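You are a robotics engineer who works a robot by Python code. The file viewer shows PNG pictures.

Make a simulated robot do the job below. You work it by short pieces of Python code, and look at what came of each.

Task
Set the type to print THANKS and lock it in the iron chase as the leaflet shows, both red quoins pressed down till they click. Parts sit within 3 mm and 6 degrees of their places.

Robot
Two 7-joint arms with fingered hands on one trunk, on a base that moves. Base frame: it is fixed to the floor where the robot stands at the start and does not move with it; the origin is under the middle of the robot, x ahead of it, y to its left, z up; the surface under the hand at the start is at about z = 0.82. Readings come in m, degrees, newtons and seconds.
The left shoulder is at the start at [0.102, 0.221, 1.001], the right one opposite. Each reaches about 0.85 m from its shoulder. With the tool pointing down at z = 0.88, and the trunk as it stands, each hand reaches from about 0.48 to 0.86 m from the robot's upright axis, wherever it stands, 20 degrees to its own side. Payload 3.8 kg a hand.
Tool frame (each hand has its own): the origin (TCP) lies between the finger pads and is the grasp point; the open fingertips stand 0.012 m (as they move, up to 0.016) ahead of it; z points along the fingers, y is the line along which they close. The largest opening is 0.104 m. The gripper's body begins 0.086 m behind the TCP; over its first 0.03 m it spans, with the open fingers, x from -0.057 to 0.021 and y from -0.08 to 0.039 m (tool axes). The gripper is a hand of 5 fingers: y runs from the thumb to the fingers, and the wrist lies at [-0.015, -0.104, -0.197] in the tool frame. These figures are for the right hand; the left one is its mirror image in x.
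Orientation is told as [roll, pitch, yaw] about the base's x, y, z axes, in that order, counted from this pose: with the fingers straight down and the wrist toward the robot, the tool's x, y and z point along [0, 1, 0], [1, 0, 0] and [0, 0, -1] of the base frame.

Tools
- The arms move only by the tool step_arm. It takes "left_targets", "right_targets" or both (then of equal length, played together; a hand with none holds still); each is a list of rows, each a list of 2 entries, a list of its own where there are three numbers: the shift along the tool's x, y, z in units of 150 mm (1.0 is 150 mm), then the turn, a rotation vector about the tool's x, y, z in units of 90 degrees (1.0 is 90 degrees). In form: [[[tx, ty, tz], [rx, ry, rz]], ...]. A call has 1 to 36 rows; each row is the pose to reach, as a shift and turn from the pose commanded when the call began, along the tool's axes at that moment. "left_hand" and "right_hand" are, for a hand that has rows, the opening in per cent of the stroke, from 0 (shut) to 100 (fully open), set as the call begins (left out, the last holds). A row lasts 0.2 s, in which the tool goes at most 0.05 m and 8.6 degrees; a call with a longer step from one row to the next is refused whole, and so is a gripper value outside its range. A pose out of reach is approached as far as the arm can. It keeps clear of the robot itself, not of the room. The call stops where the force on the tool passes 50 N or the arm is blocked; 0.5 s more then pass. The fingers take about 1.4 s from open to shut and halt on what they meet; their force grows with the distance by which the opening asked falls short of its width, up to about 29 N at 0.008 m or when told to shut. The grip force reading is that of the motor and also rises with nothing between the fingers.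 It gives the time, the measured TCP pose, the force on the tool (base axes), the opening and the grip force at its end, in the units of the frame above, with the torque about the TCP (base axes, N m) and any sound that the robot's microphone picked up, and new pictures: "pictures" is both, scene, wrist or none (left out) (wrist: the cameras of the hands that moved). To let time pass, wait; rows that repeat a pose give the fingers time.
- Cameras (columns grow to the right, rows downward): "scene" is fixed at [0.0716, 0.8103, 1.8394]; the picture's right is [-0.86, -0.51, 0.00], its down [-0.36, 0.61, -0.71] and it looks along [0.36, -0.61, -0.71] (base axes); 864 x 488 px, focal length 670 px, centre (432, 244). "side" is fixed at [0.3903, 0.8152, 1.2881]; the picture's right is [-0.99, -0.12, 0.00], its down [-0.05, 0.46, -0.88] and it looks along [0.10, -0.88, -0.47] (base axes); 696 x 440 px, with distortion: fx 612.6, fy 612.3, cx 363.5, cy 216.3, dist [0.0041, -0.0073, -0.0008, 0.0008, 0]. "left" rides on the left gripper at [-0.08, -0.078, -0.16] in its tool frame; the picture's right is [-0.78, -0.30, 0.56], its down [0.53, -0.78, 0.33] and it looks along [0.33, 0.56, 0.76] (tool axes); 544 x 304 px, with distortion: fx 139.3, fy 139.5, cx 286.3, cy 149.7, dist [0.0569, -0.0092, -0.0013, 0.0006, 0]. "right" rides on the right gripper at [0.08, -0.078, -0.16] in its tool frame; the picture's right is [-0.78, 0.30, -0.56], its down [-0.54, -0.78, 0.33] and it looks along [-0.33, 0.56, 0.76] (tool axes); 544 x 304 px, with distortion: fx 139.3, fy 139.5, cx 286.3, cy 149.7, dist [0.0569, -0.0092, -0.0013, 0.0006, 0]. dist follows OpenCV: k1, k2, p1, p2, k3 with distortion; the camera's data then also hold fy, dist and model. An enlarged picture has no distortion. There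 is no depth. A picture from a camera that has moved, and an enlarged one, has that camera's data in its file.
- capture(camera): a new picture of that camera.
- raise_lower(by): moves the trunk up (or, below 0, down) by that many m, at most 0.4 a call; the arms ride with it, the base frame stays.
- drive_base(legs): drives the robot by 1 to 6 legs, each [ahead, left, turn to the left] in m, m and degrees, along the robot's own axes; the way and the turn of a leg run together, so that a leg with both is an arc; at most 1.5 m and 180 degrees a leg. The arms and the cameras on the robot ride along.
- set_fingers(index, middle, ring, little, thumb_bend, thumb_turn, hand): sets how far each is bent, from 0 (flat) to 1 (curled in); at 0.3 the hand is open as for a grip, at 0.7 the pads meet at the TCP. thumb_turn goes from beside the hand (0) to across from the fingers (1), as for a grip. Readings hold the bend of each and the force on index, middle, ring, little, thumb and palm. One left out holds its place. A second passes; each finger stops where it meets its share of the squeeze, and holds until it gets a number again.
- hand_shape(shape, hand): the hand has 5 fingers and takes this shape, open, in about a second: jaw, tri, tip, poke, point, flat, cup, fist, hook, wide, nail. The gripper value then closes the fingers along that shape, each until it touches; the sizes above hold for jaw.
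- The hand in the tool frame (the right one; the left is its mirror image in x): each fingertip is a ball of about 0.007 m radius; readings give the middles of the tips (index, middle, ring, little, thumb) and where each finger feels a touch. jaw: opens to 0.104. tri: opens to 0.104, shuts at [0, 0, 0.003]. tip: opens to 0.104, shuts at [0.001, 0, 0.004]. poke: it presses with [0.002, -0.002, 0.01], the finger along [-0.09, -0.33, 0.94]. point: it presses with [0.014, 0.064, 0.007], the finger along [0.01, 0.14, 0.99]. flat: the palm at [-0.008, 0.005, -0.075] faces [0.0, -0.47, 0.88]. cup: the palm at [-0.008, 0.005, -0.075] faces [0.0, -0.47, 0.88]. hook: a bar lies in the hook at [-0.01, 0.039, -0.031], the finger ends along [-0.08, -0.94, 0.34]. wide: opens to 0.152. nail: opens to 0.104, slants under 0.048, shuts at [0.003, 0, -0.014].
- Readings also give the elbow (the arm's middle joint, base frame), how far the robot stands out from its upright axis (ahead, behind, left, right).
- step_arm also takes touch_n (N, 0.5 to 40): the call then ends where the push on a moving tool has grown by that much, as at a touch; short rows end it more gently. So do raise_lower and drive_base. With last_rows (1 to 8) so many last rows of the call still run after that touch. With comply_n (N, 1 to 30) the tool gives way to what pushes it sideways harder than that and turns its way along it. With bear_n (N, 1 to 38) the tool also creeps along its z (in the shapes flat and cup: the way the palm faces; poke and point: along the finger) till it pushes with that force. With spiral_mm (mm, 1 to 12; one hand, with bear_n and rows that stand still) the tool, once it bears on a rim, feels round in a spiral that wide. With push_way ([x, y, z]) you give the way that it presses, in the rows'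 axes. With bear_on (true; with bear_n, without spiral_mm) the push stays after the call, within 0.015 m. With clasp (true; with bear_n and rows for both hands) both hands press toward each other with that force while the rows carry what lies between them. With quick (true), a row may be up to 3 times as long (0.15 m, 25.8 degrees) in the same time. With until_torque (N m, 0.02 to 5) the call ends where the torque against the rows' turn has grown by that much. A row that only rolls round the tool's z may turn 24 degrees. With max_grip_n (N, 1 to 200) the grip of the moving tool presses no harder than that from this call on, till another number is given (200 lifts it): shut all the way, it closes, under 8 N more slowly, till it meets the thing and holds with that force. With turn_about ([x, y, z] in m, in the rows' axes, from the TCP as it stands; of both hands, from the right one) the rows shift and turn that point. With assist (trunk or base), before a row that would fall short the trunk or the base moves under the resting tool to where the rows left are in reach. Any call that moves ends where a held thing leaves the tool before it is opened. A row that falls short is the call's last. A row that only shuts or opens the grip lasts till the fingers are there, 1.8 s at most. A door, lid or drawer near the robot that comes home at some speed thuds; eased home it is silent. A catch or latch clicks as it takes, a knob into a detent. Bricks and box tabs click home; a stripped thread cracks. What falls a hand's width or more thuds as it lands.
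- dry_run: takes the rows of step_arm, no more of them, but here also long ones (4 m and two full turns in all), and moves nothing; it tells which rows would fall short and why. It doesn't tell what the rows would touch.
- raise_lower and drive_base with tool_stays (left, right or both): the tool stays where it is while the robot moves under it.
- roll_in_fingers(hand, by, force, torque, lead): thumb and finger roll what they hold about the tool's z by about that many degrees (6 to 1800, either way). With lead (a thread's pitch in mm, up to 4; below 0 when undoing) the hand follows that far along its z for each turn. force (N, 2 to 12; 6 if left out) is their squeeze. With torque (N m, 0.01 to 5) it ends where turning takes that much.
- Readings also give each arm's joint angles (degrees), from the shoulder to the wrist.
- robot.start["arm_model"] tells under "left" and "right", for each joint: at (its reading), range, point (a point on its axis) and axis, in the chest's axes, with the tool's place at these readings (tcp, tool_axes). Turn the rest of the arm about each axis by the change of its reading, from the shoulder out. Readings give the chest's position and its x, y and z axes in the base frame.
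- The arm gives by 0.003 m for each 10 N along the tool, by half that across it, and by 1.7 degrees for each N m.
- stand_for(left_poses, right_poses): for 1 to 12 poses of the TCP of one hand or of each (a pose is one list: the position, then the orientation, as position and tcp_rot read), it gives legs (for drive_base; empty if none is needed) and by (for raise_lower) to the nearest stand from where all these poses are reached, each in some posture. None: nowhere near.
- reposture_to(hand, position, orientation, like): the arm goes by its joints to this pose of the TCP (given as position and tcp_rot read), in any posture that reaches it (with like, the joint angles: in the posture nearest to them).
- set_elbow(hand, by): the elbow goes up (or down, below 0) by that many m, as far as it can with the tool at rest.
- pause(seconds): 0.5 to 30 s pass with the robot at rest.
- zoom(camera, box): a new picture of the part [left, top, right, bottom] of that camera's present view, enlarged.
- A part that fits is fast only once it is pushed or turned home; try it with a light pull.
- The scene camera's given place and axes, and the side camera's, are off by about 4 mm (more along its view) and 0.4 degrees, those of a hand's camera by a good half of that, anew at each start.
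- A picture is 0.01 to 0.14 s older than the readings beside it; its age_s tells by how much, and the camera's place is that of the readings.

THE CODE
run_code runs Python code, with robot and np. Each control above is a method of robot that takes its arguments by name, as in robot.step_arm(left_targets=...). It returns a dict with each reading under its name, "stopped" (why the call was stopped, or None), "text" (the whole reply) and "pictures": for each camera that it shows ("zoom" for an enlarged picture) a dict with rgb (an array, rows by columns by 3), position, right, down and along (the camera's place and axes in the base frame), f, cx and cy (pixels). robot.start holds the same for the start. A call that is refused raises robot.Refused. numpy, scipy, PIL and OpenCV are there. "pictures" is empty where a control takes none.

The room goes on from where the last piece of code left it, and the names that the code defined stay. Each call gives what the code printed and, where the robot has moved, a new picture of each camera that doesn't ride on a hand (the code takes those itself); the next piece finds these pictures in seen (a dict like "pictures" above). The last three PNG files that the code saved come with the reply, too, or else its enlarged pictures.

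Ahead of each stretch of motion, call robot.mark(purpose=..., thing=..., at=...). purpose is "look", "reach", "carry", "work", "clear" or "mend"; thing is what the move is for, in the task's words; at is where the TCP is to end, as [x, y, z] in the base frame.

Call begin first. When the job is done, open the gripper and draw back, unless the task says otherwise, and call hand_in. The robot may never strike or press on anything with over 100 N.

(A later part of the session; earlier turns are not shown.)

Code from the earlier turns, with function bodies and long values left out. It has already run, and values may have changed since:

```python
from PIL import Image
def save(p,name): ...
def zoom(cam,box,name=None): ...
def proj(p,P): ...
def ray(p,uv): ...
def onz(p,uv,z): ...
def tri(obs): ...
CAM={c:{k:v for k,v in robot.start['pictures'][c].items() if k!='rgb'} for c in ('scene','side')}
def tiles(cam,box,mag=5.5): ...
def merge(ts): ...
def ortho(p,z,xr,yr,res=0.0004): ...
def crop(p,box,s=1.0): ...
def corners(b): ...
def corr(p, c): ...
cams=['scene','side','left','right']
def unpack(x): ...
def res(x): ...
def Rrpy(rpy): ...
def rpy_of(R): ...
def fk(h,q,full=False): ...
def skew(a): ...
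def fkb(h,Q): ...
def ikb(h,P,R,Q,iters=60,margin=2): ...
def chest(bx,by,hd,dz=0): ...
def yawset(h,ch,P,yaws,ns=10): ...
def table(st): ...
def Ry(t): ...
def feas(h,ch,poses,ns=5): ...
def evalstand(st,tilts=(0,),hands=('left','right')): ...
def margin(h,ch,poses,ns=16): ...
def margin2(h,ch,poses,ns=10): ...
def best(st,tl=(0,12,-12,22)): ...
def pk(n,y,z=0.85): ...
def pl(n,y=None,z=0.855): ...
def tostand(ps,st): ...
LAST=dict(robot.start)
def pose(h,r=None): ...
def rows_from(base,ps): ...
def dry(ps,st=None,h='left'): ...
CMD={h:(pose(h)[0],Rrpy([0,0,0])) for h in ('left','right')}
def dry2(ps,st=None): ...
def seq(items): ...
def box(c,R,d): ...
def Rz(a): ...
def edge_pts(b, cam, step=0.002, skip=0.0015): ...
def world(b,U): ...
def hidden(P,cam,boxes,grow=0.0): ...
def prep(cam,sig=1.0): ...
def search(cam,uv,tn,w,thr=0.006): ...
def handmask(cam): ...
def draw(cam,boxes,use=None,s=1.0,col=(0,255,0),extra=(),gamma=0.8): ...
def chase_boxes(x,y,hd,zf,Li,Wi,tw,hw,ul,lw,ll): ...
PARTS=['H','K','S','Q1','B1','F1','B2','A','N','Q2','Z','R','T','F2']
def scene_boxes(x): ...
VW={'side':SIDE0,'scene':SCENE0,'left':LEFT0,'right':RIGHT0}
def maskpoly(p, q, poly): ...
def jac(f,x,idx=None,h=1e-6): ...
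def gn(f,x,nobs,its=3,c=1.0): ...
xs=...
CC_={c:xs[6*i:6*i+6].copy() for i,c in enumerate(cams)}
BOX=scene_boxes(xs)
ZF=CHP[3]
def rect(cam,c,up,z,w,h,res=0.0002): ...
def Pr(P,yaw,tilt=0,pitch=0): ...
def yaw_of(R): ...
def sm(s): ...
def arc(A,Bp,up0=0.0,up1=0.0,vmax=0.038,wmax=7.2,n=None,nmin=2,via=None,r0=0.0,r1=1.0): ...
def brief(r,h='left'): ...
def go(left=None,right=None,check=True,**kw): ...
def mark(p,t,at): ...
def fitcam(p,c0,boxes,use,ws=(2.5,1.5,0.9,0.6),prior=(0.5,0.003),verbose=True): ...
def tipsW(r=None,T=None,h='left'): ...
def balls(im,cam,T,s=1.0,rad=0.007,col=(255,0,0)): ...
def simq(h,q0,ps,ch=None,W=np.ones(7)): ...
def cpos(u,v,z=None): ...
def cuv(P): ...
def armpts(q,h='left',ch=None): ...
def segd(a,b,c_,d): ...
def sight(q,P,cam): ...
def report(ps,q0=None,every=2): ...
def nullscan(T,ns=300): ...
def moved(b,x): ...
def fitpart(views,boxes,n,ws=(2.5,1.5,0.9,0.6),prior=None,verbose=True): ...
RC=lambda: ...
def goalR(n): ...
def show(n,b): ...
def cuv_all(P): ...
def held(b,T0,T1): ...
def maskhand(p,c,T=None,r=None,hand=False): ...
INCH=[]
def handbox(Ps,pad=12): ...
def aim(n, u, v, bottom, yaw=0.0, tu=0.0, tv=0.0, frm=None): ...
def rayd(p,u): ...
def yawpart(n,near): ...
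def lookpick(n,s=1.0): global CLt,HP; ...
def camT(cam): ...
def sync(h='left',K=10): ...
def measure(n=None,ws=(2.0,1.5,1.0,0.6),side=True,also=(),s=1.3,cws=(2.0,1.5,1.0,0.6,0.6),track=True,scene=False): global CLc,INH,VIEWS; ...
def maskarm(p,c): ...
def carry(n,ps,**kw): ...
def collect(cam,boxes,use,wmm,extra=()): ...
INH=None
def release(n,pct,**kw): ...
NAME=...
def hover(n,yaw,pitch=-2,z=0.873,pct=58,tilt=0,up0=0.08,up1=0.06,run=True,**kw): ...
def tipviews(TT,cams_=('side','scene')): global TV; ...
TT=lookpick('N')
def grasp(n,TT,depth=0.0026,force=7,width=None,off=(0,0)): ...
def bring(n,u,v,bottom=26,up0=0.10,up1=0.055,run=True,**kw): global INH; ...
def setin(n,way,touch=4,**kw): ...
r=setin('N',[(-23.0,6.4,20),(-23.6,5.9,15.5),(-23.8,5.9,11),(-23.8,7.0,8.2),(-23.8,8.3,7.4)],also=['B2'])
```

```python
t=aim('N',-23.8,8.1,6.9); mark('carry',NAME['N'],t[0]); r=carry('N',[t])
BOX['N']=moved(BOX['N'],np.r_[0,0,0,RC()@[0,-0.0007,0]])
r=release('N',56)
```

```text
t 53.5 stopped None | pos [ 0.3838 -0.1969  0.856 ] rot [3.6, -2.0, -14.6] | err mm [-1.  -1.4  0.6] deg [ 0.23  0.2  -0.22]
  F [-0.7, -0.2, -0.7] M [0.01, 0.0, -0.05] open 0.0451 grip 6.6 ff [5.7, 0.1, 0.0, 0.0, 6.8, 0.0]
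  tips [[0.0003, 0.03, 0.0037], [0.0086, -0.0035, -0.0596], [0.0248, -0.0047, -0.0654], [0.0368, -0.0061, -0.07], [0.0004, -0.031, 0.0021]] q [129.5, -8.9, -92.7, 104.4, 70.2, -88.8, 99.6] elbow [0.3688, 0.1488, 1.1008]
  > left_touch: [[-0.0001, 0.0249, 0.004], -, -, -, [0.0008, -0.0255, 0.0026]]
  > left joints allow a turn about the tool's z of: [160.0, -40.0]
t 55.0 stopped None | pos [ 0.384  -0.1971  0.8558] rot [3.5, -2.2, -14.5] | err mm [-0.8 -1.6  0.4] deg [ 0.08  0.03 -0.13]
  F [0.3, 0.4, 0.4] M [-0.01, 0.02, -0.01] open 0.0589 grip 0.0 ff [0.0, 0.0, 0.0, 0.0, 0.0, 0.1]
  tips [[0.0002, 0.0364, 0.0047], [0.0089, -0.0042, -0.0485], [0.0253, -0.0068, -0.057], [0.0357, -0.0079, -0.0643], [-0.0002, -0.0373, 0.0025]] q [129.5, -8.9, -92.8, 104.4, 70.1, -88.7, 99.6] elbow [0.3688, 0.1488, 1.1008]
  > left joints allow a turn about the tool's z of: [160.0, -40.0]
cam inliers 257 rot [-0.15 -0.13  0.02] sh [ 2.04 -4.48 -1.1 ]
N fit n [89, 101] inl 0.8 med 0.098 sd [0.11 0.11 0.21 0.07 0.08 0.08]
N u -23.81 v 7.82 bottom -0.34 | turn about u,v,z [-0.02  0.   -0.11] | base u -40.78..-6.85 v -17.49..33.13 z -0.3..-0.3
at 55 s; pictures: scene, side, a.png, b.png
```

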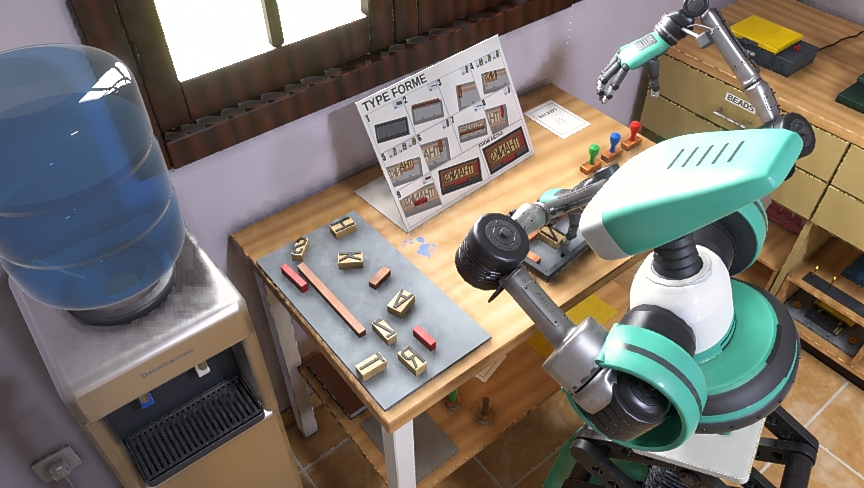

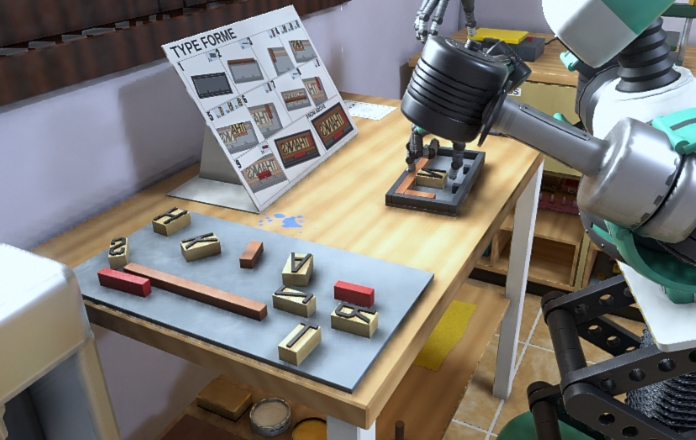

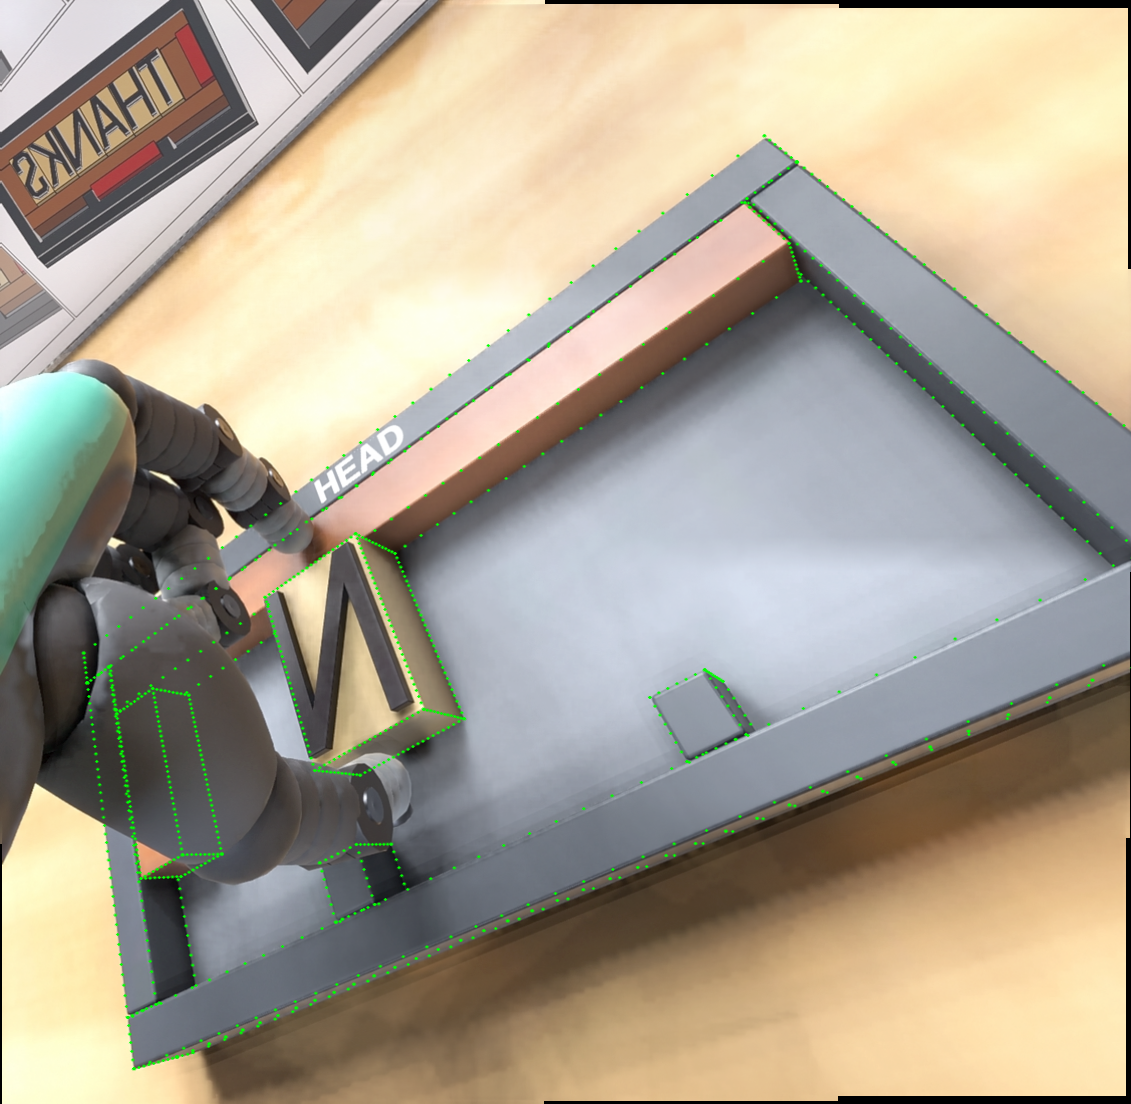

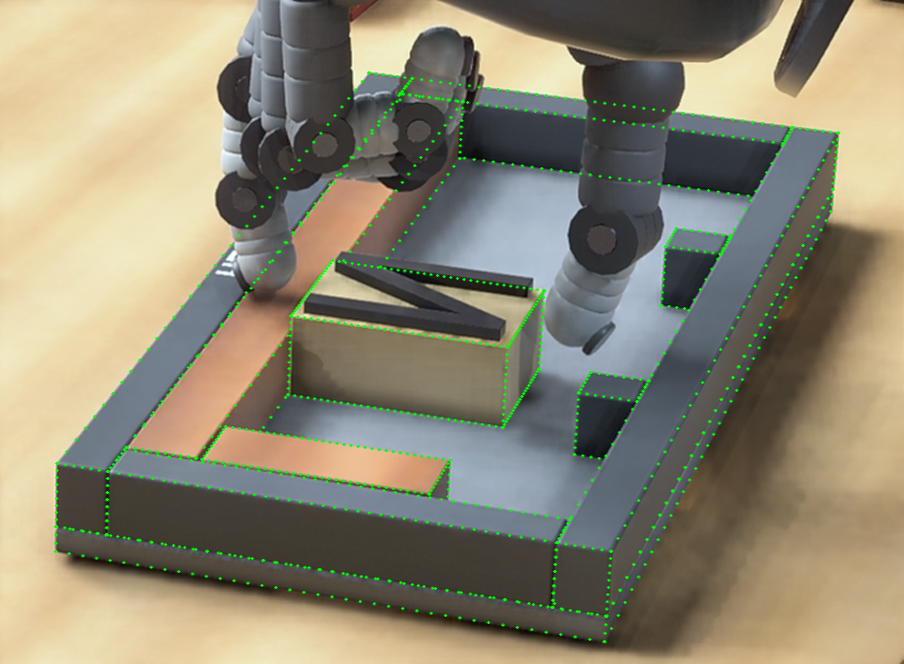

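```python
BOX['N']=box([*BOX['N'][0][:2],ZF+BOX['N'][2][2]/2],BOX['N'][1],BOX['N'][2])
for k,w in (('K',0.0278),('H',0.0298),('S',0.0229),('T',0.0250)): print(k,BOX[k][2]); BOX[k][2][1]=w
for k in 'KHSTAN': BOX[k][2][0]=0.0504
# the far edges of H and K were hidden by the relief: refit their places with the widths of the leaflet
V0=[corr(VW[c],CC_[c]) for c in cams]; B0=scene_boxes(xs)
for k in 'KHS':
    B0[k]=BOX[k]; b=fitpart(V0,B0,k,ws=(1.2,0.8,0.6),prior=[0.001,0.001,0.05,0.003,0.003,0.0001]); print(k,((b[0]-BOX[k][0])*1000).round(2)); BOX[k]=b
r=hover('K',yawpart('K',36),pitch=-1.5,up0=0.09)
TT=lookpick('K'); tipviews(TT)
```

```text
K [0.0506 0.0267 0.0198]
H [0.0506 0.0285 0.0196]
S [0.0506 0.0228 0.0196]
T [0.0506 0.0247 0.0198]
K fit n [24, 107, 106, 72] inl 0.68 med 0.12 sd [0.06 0.06 0.21 0.06 0.06 0.07]
K [ 0.3  -0.43  0.01]
H fit n [110, 98, 87, 97] inl 0.63 med 0.142 sd [0.06 0.06 0.19 0.08 0.06 0.07]
H [ 0.52 -0.22  0.06]
S fit n [90, 84, 87, 81] inl 0.59 med 0.157 sd [0.06 0.06 0.15 0.07 0.08 0.07]
S [-0.    0.07 -0.03]
rows 16 min elbow z 1.068 end elbow [0.385 0.262 1.068]
every row is in reach
t 58.9 stopped None | pos [0.715  0.0806 0.8723] rot [-0.1, -1.5, 36.2] | err mm [ 0.8 -1.1 -0.7] deg [-0.08 -0.06 -0.24]
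  F [0.7, -0.1, 0.2] M [-0.04, 0.0, -0.01] open 0.0604 grip 0.1 ff [0.1, 0.0, 0.0, 0.0, 0.0, 0.0]
  tips [[0.0001, 0.0366, 0.0037], [0.0089, -0.0029, -0.0475], [0.0253, -0.0072, -0.0553], [0.0371, -0.0087, -0.0623], [0.0006, -0.0382, 0.0023]] q [123.2, 13.7, -101.0, 65.4, 67.2, -87.0, 88.0] elbow [0.3845, 0.2624, 1.0671]
  > left joints allow a turn about the tool's z of: [120.0, -40.0]
cam fit: n 544 inl 0.77 med mm 0.09 rot [-0.21  0.07 -0.05] sh [ 0.9  -3.88 -1.77]
true-read [0.6 1.  0.4] true-cmd [ 1.4 -0.1 -0.3] rot [-0.17 -0.14 -0.24]
at 59 s; pictures: scene, side, a.png, b.png
```

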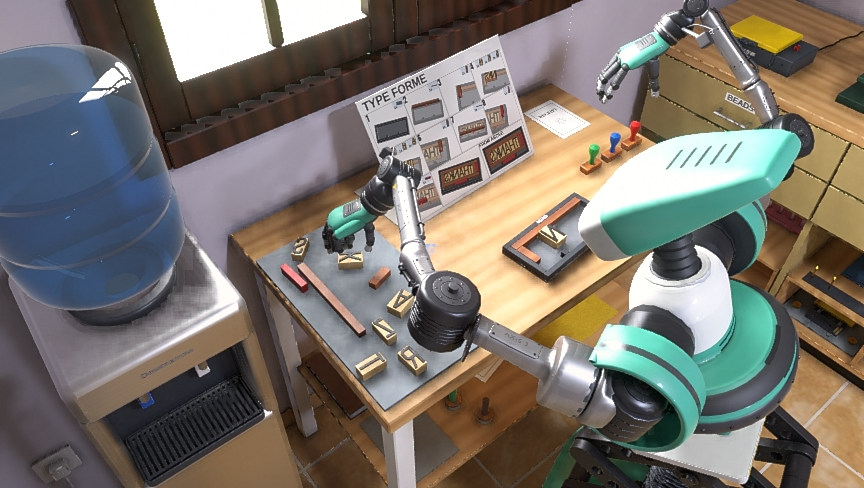

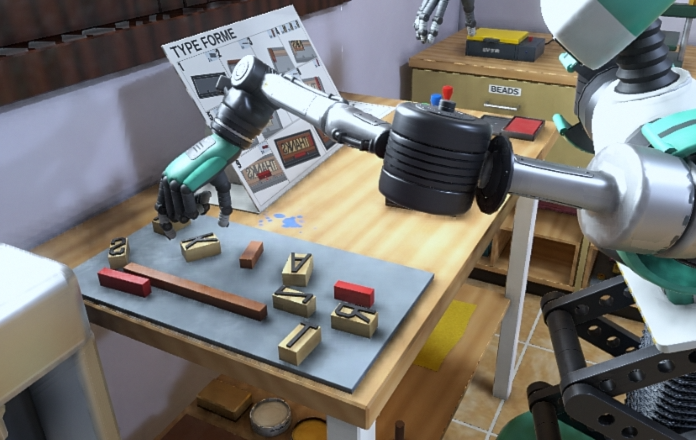

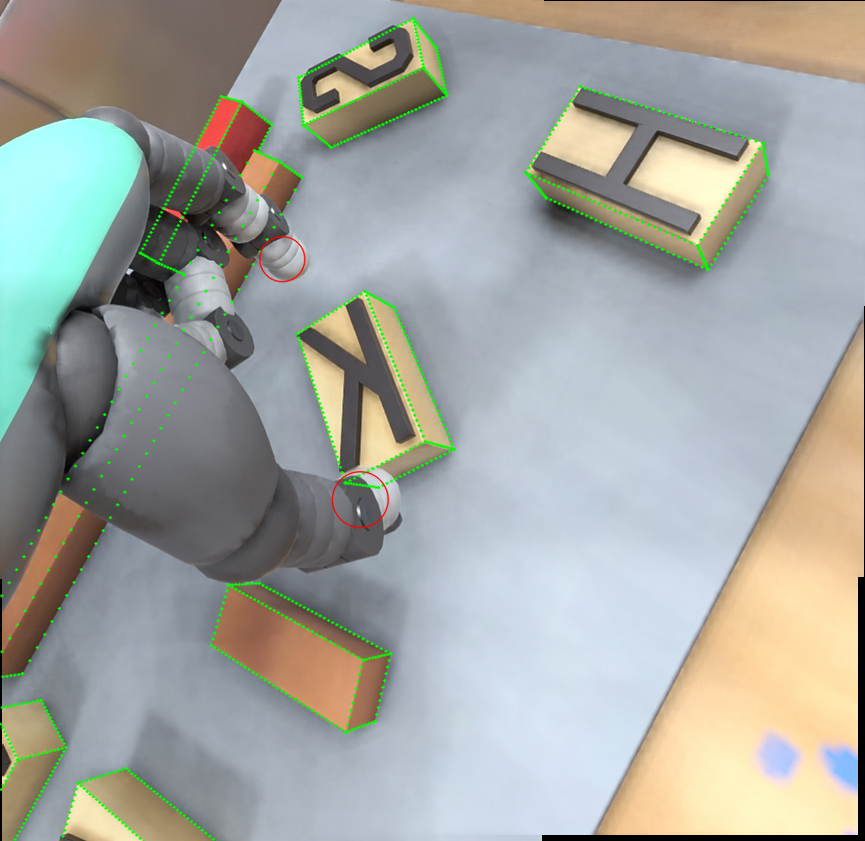

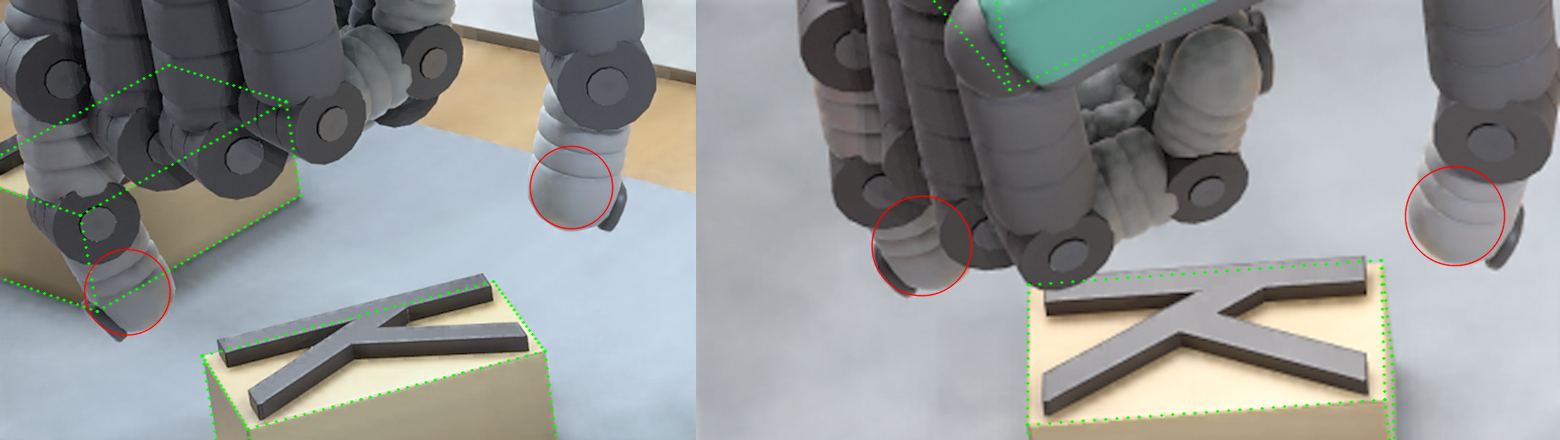

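```python
def grasp(n,TT,depth=0.0028,force=7,width=None,off=(0,0)):
    P,R=TT; b=BOX[n]; w=width or b[2][0]
    ti=P+R@[-0.0007,w/2+0.006,0.0044]; th=P+R@[-0.0014,-w/2-0.0066,0.0038]; mid=(ti+th)/2
    d=np.r_[b[0][:2]+off-mid[:2],b[0][2]+b[2][2]/2-depth-max(ti[2],th[2])]; print('descent',(d*1000).round(1))
    g=(CMD['left'][0]+d,CMD['left'][1])
    mark('reach',NAME[n],g[0]); r=go(arc(CMD['left'],g,n=4))
    if r is None or r['stopped']: return None
    r=go([g],left_hand=0,max_grip_n=force)
    return r if abs(r['left_opening']-w+0.003)<0.0045 else None
r=grasp('K',TT)
if r:
    r=bring('K',-57.0,4.5,27,up1=0.06)
    measure('K',ws=(4,3,2,1.2,0.7),cws=(3,2,1.5,1,0.6),also=['B2','N'])
```

```text
descent [ -1.9   1.1 -24.2]
t 60.1 stopped None | pos [0.7132 0.0817 0.8489] rot [-0.1, -1.5, 36.2] | err mm [ 0.9 -1.1  0.1] deg [-0.08 -0.06 -0.24]
  F [-0.3, 0.1, 0.0] M [0.02, 0.0, -0.02] open 0.0604 grip 0.1 ff [0.1, 0.0, 0.0, 0.0, 0.0, 0.0]
  tips [[0.0001, 0.0366, 0.0037], [0.0089, -0.0029, -0.0475], [0.0253, -0.0072, -0.0553], [0.0371, -0.0087, -0.0623], [0.0006, -0.0382, 0.0023]] q [121.0, 14.5, -101.6, 67.1, 65.6, -85.8, 89.9] elbow [0.3887, 0.2645, 1.0566]
  > left joints allow a turn about the tool's z of: [120.0, -40.0]
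t 61.4 stopped None | pos [0.7131 0.0815 0.8489] rot [-0.1, -1.5, 36.2] | err mm [ 0.8 -1.3  0.1] deg [-0.08 -0.06 -0.24]
  F [0.6, 0.0, -0.1] M [0.02, 0.02, 0.0] open 0.0461 grip 6.6 ff [6.8, 0.0, 0.0, 0.1, 6.9, 0.0]
  tips [[0.0005, 0.0291, 0.0037], [0.0093, -0.0029, -0.051], [0.0248, -0.0069, -0.0592], [0.0358, -0.0083, -0.065], [0.0004, -0.0317, 0.0025]] q [121.1, 14.5, -101.6, 67.1, 65.6, -85.8, 89.9] elbow [0.3887, 0.2645, 1.0566]
  > left_touch: [[0.0008, 0.024, 0.0038], -, -, -, [-0.0003, -0.0269, 0.0028]]
  > left joints allow a turn about the tool's z of: [120.0, -40.0]
rows 16 min elbow z 1.057 end elbow [0.375 0.196 1.102]
t 65.1 stopped None | pos [ 0.3907 -0.1622  0.8742] rot [-0.1, -1.6, -14.2] | err mm [ 0.5 -0.3 -1.6] deg [-0.13 -0.07  0.08]
  F [-0.2, 0.7, 0.1] M [0.0, 0.01, 0.0] open 0.0453 grip 6.9 ff [6.9, 0.0, 0.0, 0.0, 6.8, 0.0]
  tips [[0.0005, 0.0291, 0.0037], [0.0091, -0.002, -0.0587], [0.0249, -0.0049, -0.0654], [0.0373, -0.0048, -0.0697], [0.0004, -0.0317, 0.0025]] q [127.8, 0.7, -89.8, 112.5, 69.6, -88.7, 99.4] elbow [0.3817, 0.1947, 1.0958]
  > left_touch: [[0.0, 0.0234, 0.0045], -, -, -, [0.0005, -0.0269, 0.0031]]
  > left joints allow a turn about the tool's z of: [200.0, -80.0]
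cam inliers 205 rot [-0.26 -0.05 -0.11] sh [ 0.86 -3.46 -2.3 ]
K fit n [73, 68] inl 0.65 med 0.122 sd [0.42 0.36 0.25 0.11 0.1  0.11]
K u -58.51 v 3.61 bottom 26.69 | turn about u,v,z [ 0.72 -4.07 -0.44] | base u -71.85..-43.76 v -21.58..29.04 z 25.4..28.0
B2 fit n [50, 11] inl 0.84 med 0.128 sd [0.11 0.11 0.11 0.17 0.3  0.3 ]
B2 u -0.03 v 41.14 bottom 0.11 | turn about u,v,z [-0.16 -0.05 -0.02] | base u -111.66..111.61 v 33.21..49.02 z -0.0..0.2
N fit n [101, 55] inl 0.88 med 0.051 sd [0.11 0.11 0.19 0.07 0.06 0.1 ]
N u -23.83 v 7.73 bottom -0.20 | turn about u,v,z [-0.03 -0.01  0.18] | base u -40.83..-6.83 v -17.53..32.98 z -0.2..-0.2
at 65 s; pictures: scene, side, a.png, b.png
```

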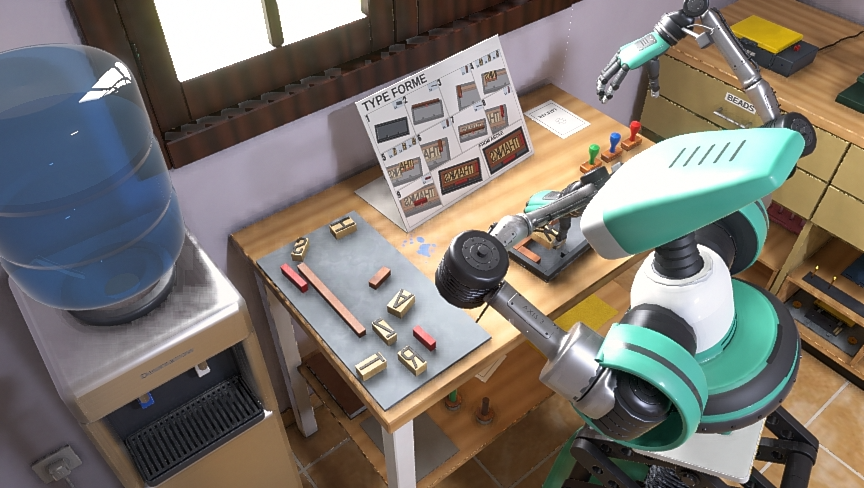

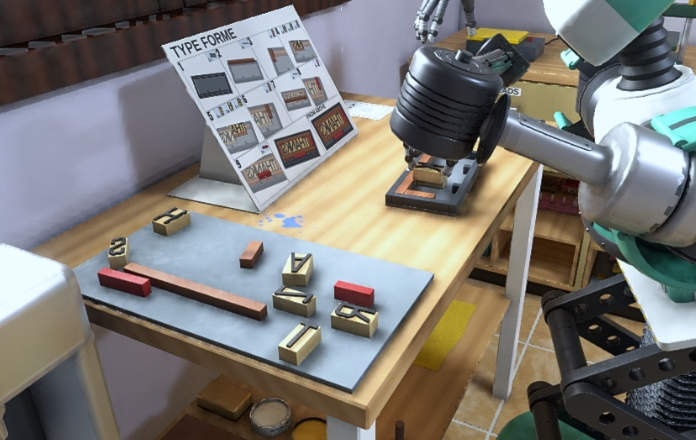

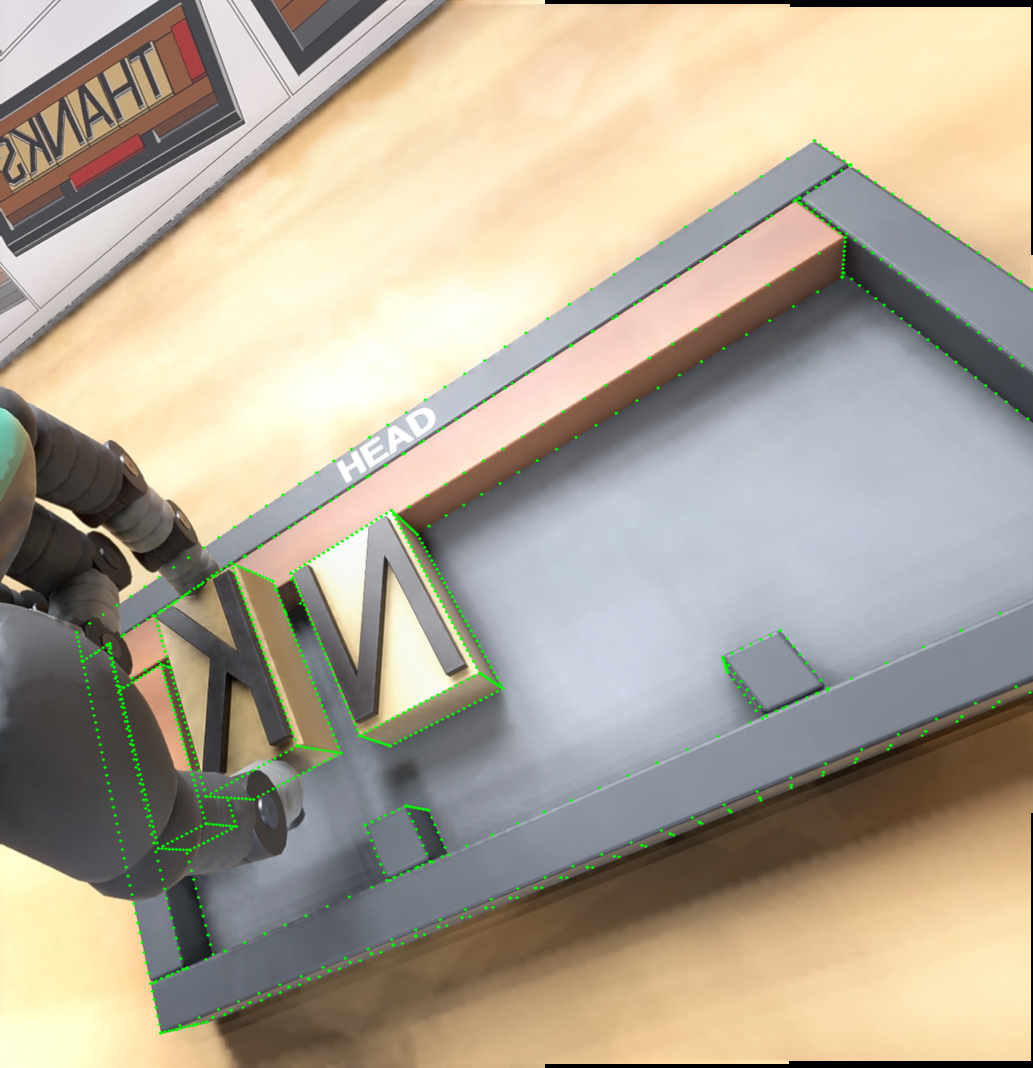

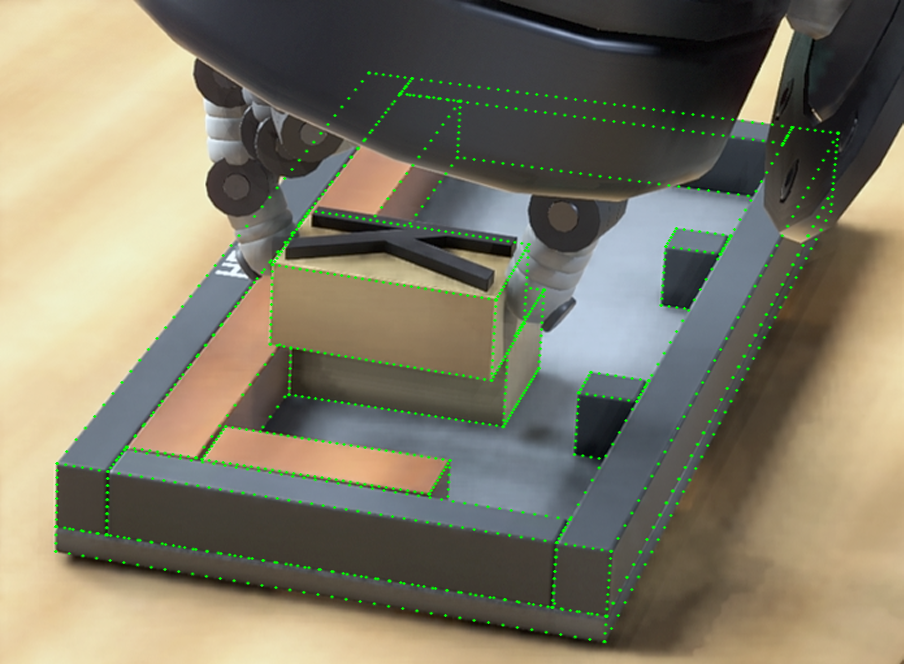

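```python
for k in ('N','B2','F2'):
    b=BOX[k]; BOX[k]=box([*b[0][:2],ZF+b[2][2]/2-0.0001],Rz(np.degrees(np.arctan2(b[1][1,0],b[1][0,0]))),b[2])
r=setin('K',[(-57.5,4.8,23.5),(-56.6,5.9,17),(-56.2,6.2,11),(-55.3,7.4,8.2),(-54.6,8.4,7.2)],also=['N'])
```

```text
t 66.4 stopped None | pos [ 0.3933 -0.1672  0.8579] rot [4.2, -0.8, -14.1] | err mm [-0.6  0.4  1.6] deg [ 0.12 -0.04 -0.18]
  F [-1.3, -0.5, 0.5] M [0.03, 0.03, 0.04] open 0.0455 grip 7.0 ff [6.0, 0.1, 0.0, 0.0, 7.7, 0.0]
  tips [[-0.0005, 0.0277, 0.0041], [0.0091, -0.002, -0.0587], [0.0249, -0.0049, -0.0654], [0.0373, -0.0048, -0.0697], [0.0003, -0.0332, 0.0033]] q [128.3, -3.4, -92.5, 108.5, 70.4, -89.6, 98.0] elbow [0.3756, 0.1712, 1.0969]
  > left_touch: [[0.0003, 0.0245, 0.0037], -, -, -, [0.0005, -0.0271, 0.0032]]
  > left joints allow a turn about the tool's z of: [180.0, -60.0]
cam inliers 226 rot [-0.28 -0.03 -0.03] sh [ 1.48 -4.11 -1.87]
K u -55.55 v 7.93 bottom 8.64 | turn about u,v,z [-0.04  0.28 -0.17] | base u -69.57..-41.63 v -17.31..33.17 z 8.5..8.7
K fit n [41, 74] inl 0.77 med 0.061 sd [0.77 0.37 0.37 0.13 0.27 0.11]
K u -56.72 v 7.51 bottom 8.55 | turn about u,v,z [ 0.16  4.18 -0.18] | base u -71.38..-43.49 v -17.71..32.77 z 7.5..9.7
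N fit n [99, 13] inl 0.89 med 0.052 sd [0.11 0.11 0.23 0.12 0.08 0.23]
N u -23.81 v 7.73 bottom -0.19 | turn about u,v,z [-0.01  0.01  0.11] | base u -40.78..-6.85 v -17.51..32.96 z -0.2..-0.2
at 66 s; pictures: scene, side, a.png, b.png
```

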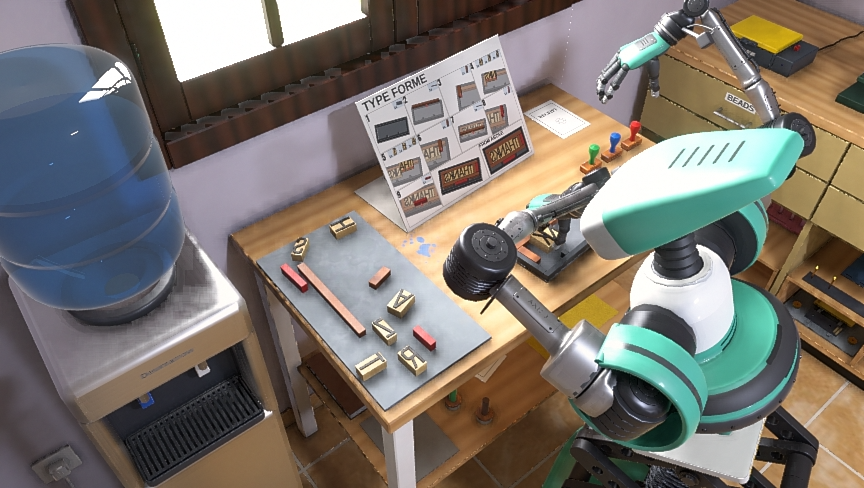

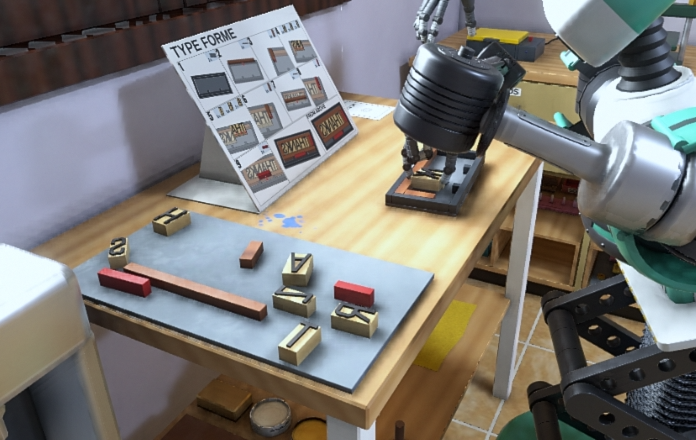

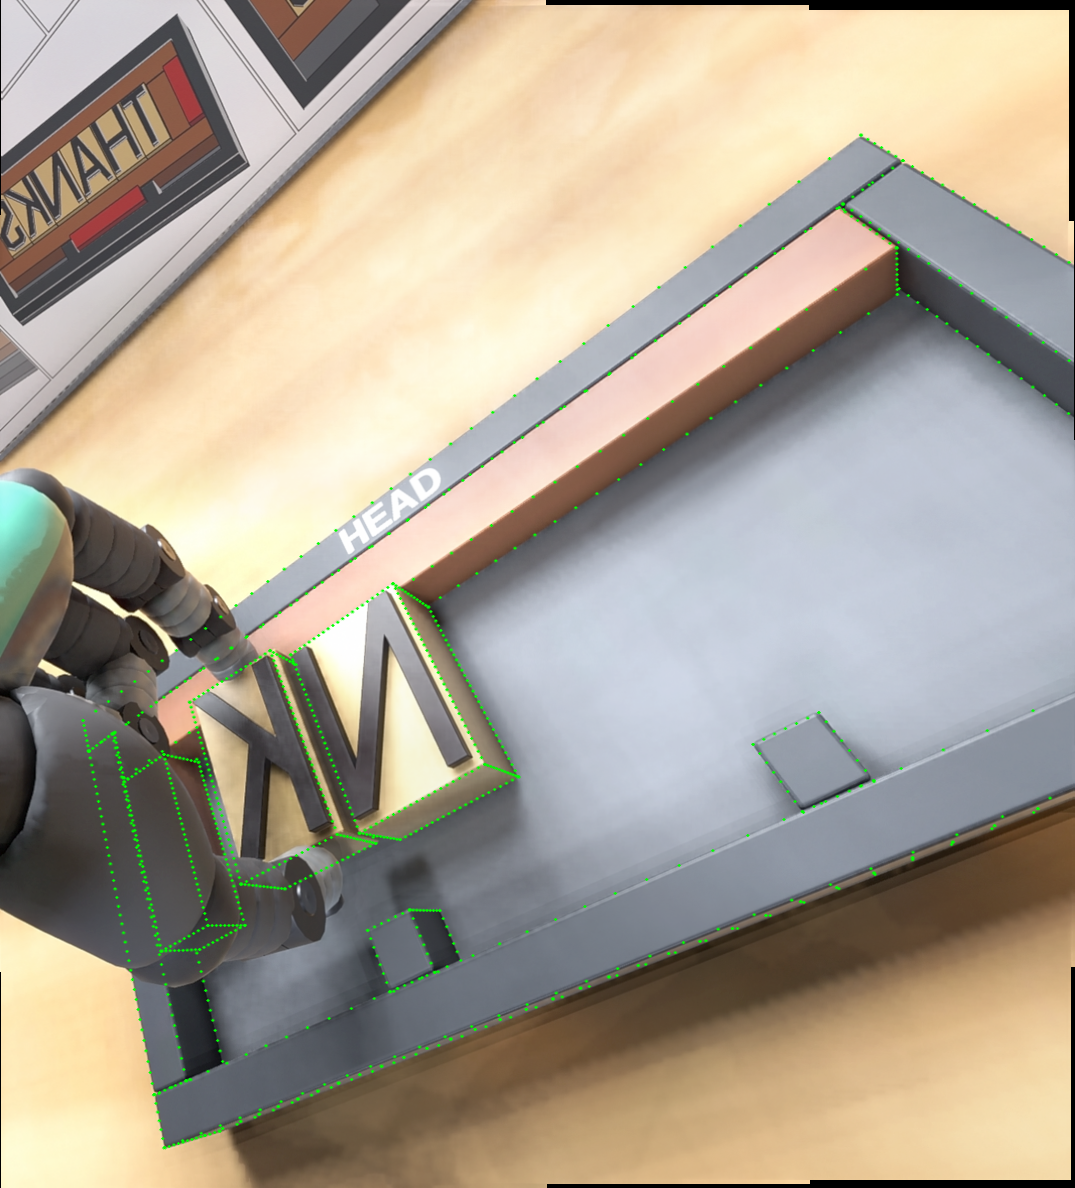

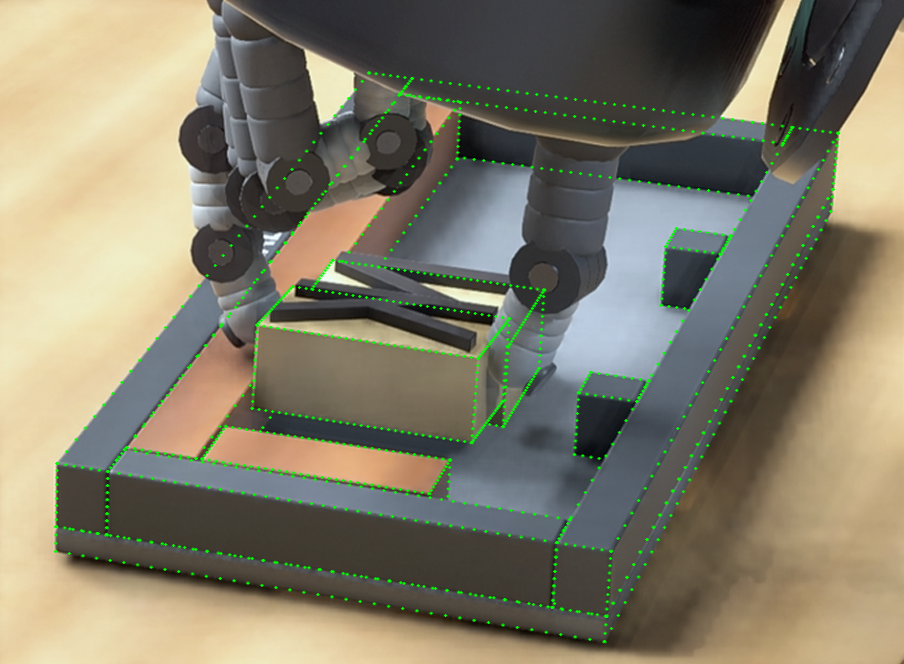

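```python
ps=[aim('K',-56.3,6.6,8.2,tv=2.5),aim('K',-54.7,6.6,7.4),aim('K',-54.5,7.2,7.0)]
mark('carry',NAME['K'],ps[-1][0]); r=carry('K',ps,touch_n=4); measure('K',also=['N'])
```

```text
t 67.3 stopped None | pos [ 0.3925 -0.169   0.8555] rot [-0.2, -0.5, -13.9] | err mm [-0.7  0.   0.6] deg [-0.07  0.12 -0.21]
  F [-1.1, 1.2, 2.4] M [-0.04, -0.06, 0.05] open 0.0455 grip 6.6 ff [9.0, 0.0, 0.0, 0.0, 7.6, 0.1]
  tips [[-0.0005, 0.0277, 0.0041], [0.0091, -0.002, -0.0587], [0.0249, -0.0049, -0.0654], [0.0373, -0.0048, -0.0697], [0.0003, -0.0332, 0.0033]] q [126.7, -0.8, -92.0, 110.7, 68.7, -87.0, 99.9] elbow [0.3769, 0.1877, 1.0906]
  > left_touch: [[-0.001, 0.0258, 0.0063], -, -, -, [0.0002, -0.0271, 0.0029]]
  > left joints allow a turn about the tool's z of: [190.0, -70.0]
cam inliers 223 rot [-0.26 -0.06 -0.08] sh [ 1.36 -3.73 -1.1 ]
K u -54.12 v 7.62 bottom 7.13 | turn about u,v,z [-0.14 -0.25 -0.19] | base u -68.06..-40.09 v -17.65..32.84 z 7.0..7.3
K fit n [39, 75] inl 0.85 med 0.036 sd [0.74 0.38 0.34 0.12 0.25 0.11]
K u -54.39 v 7.51 bottom 7.06 | turn about u,v,z [ 0.13  0.11 -0.15] | base u -68.37..-40.44 v -17.71..32.77 z 7.0..7.1
N fit n [85, 12] inl 0.65 med 0.093 sd [0.11 0.11 0.28 0.12 0.11 0.25]
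N u -23.45 v 7.61 bottom -0.19 | turn about u,v,z [-0.02 -0.    0.34] | base u -40.52..-6.38 v -17.69..32.91 z -0.2..-0.2
at 67 s; pictures: scene, side, a.png, b.png
```

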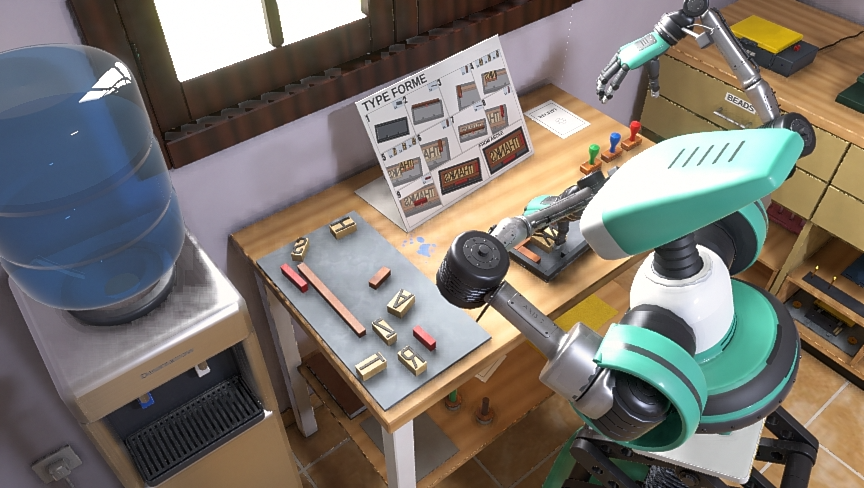

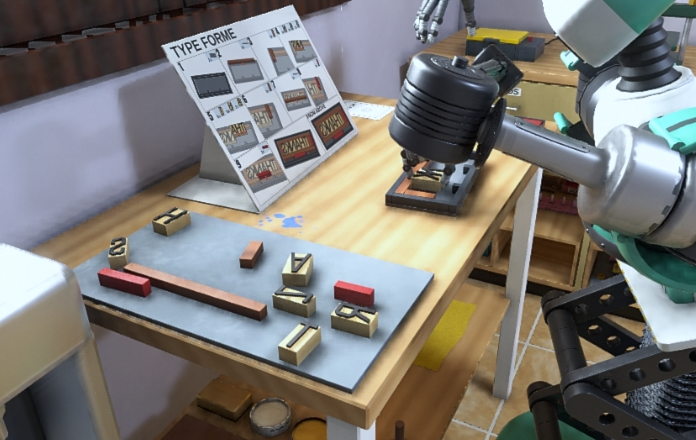

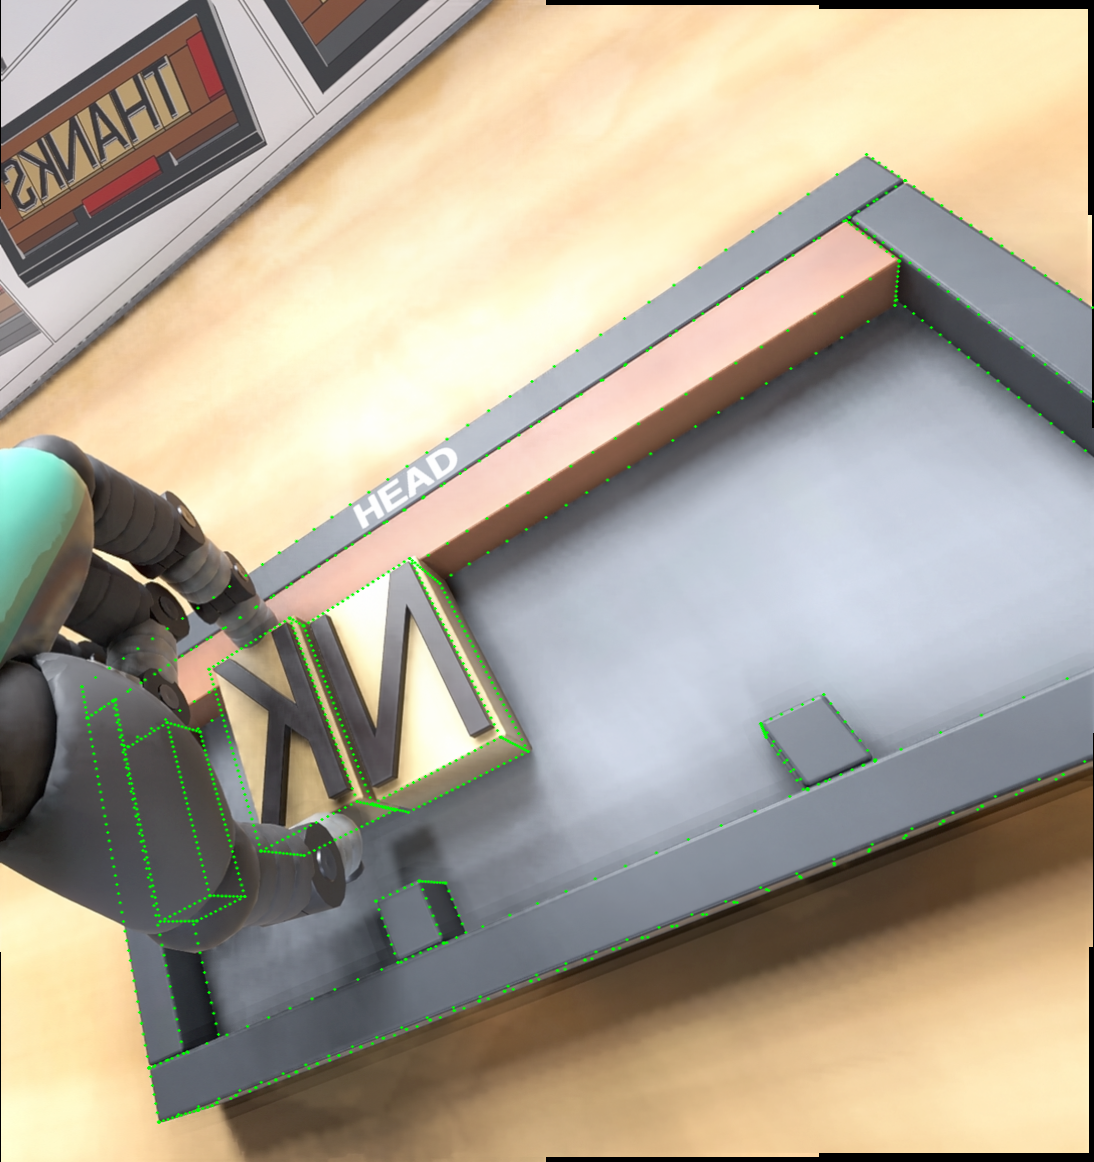

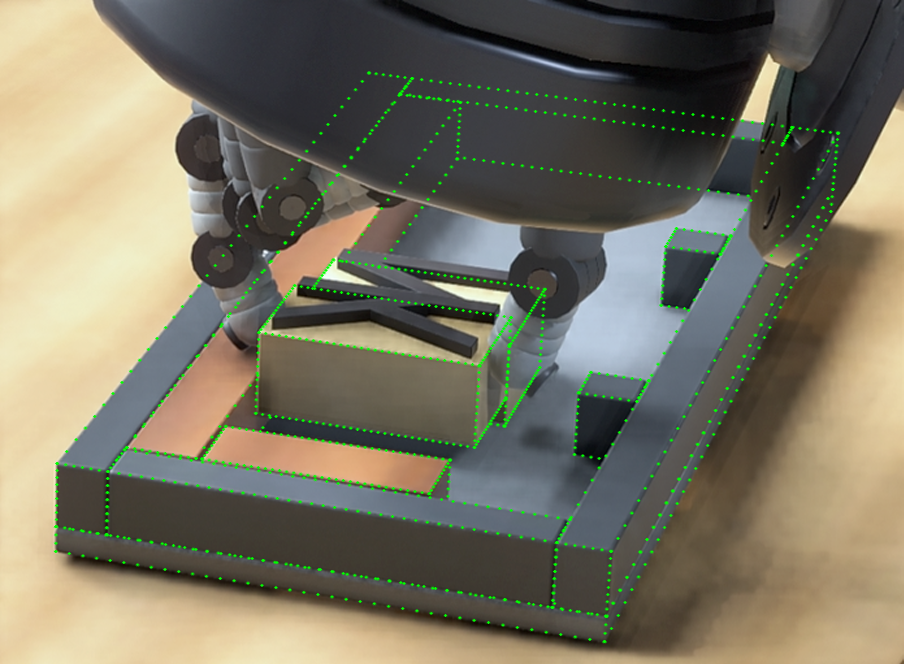

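```python
def release(n,pct,rise=0.0,**kw):
    mark('clear',NAME[n],CMD['left'][0]+[0,0,rise])
    r=go([(CMD['left'][0]+[0,0,rise],CMD['left'][1])]*(2 if rise else 1),left_hand=pct)
    b=BOX[n]; yaw=np.degrees(np.arctan2(b[1][1,0],b[1][0,0])); BOX[n]=box([*b[0][:2],ZF+b[2][2]/2],Rz(yaw),b[2]); INCH.append(n)
    measure(None,also=[n]+kw.pop('also',[]),**kw); return r
r=release('K',56,rise=0.0008,also=['N'])
```

```text
t 69.0 stopped None | pos [ 0.3928 -0.1696  0.8566] rot [-0.1, -0.4, -13.9] | err mm [-0.4 -0.6  0.9] deg [ 0.05  0.2  -0.21]
  F [-0.8, -0.6, 1.0] M [0.02, -0.02, -0.02] open 0.061 grip 0.0 ff [1.0, 0.0, 0.0, 0.0, 0.0, 0.0]
  tips [[0.0004, 0.0358, 0.0042], [0.0093, -0.0044, -0.0469], [0.0257, -0.007, -0.0558], [0.0357, -0.0086, -0.0611], [-0.0006, -0.0366, 0.0021]] q [126.7, -0.8, -91.9, 110.8, 68.8, -87.1, 100.0] elbow [0.376, 0.187, 1.0917]
  > left_touch: [[-0.0033, 0.0402, 0.0112], -, -, -, -]
  > left joints allow a turn about the tool's z of: [190.0, -70.0]
cam inliers 223 rot [-0.34 -0.02 -0.01] sh [ 1.29 -2.26 -2.07]
K fit n [21, 62] inl 0.86 med 0.106 sd [0.11 0.11 0.49 0.11 0.43 0.2 ]
K u -54.01 v 7.30 bottom 0.13 | turn about u,v,z [-0.02  0.    0.33] | base u -68.06..-39.96 v -17.99..32.57 z 0.1..0.1
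N fit n [82, 9] inl 0.57 med 0.153 sd [0.11 0.11 0.3  0.14 0.12 0.29]
N u -22.88 v 7.63 bottom -0.17 | turn about u,v,z [-0.02 -0.03  1.04] | base u -40.25..-5.50 v -17.87..33.13 z -0.2..-0.2
at 69 s; pictures: scene, side, a.png, b.png
```

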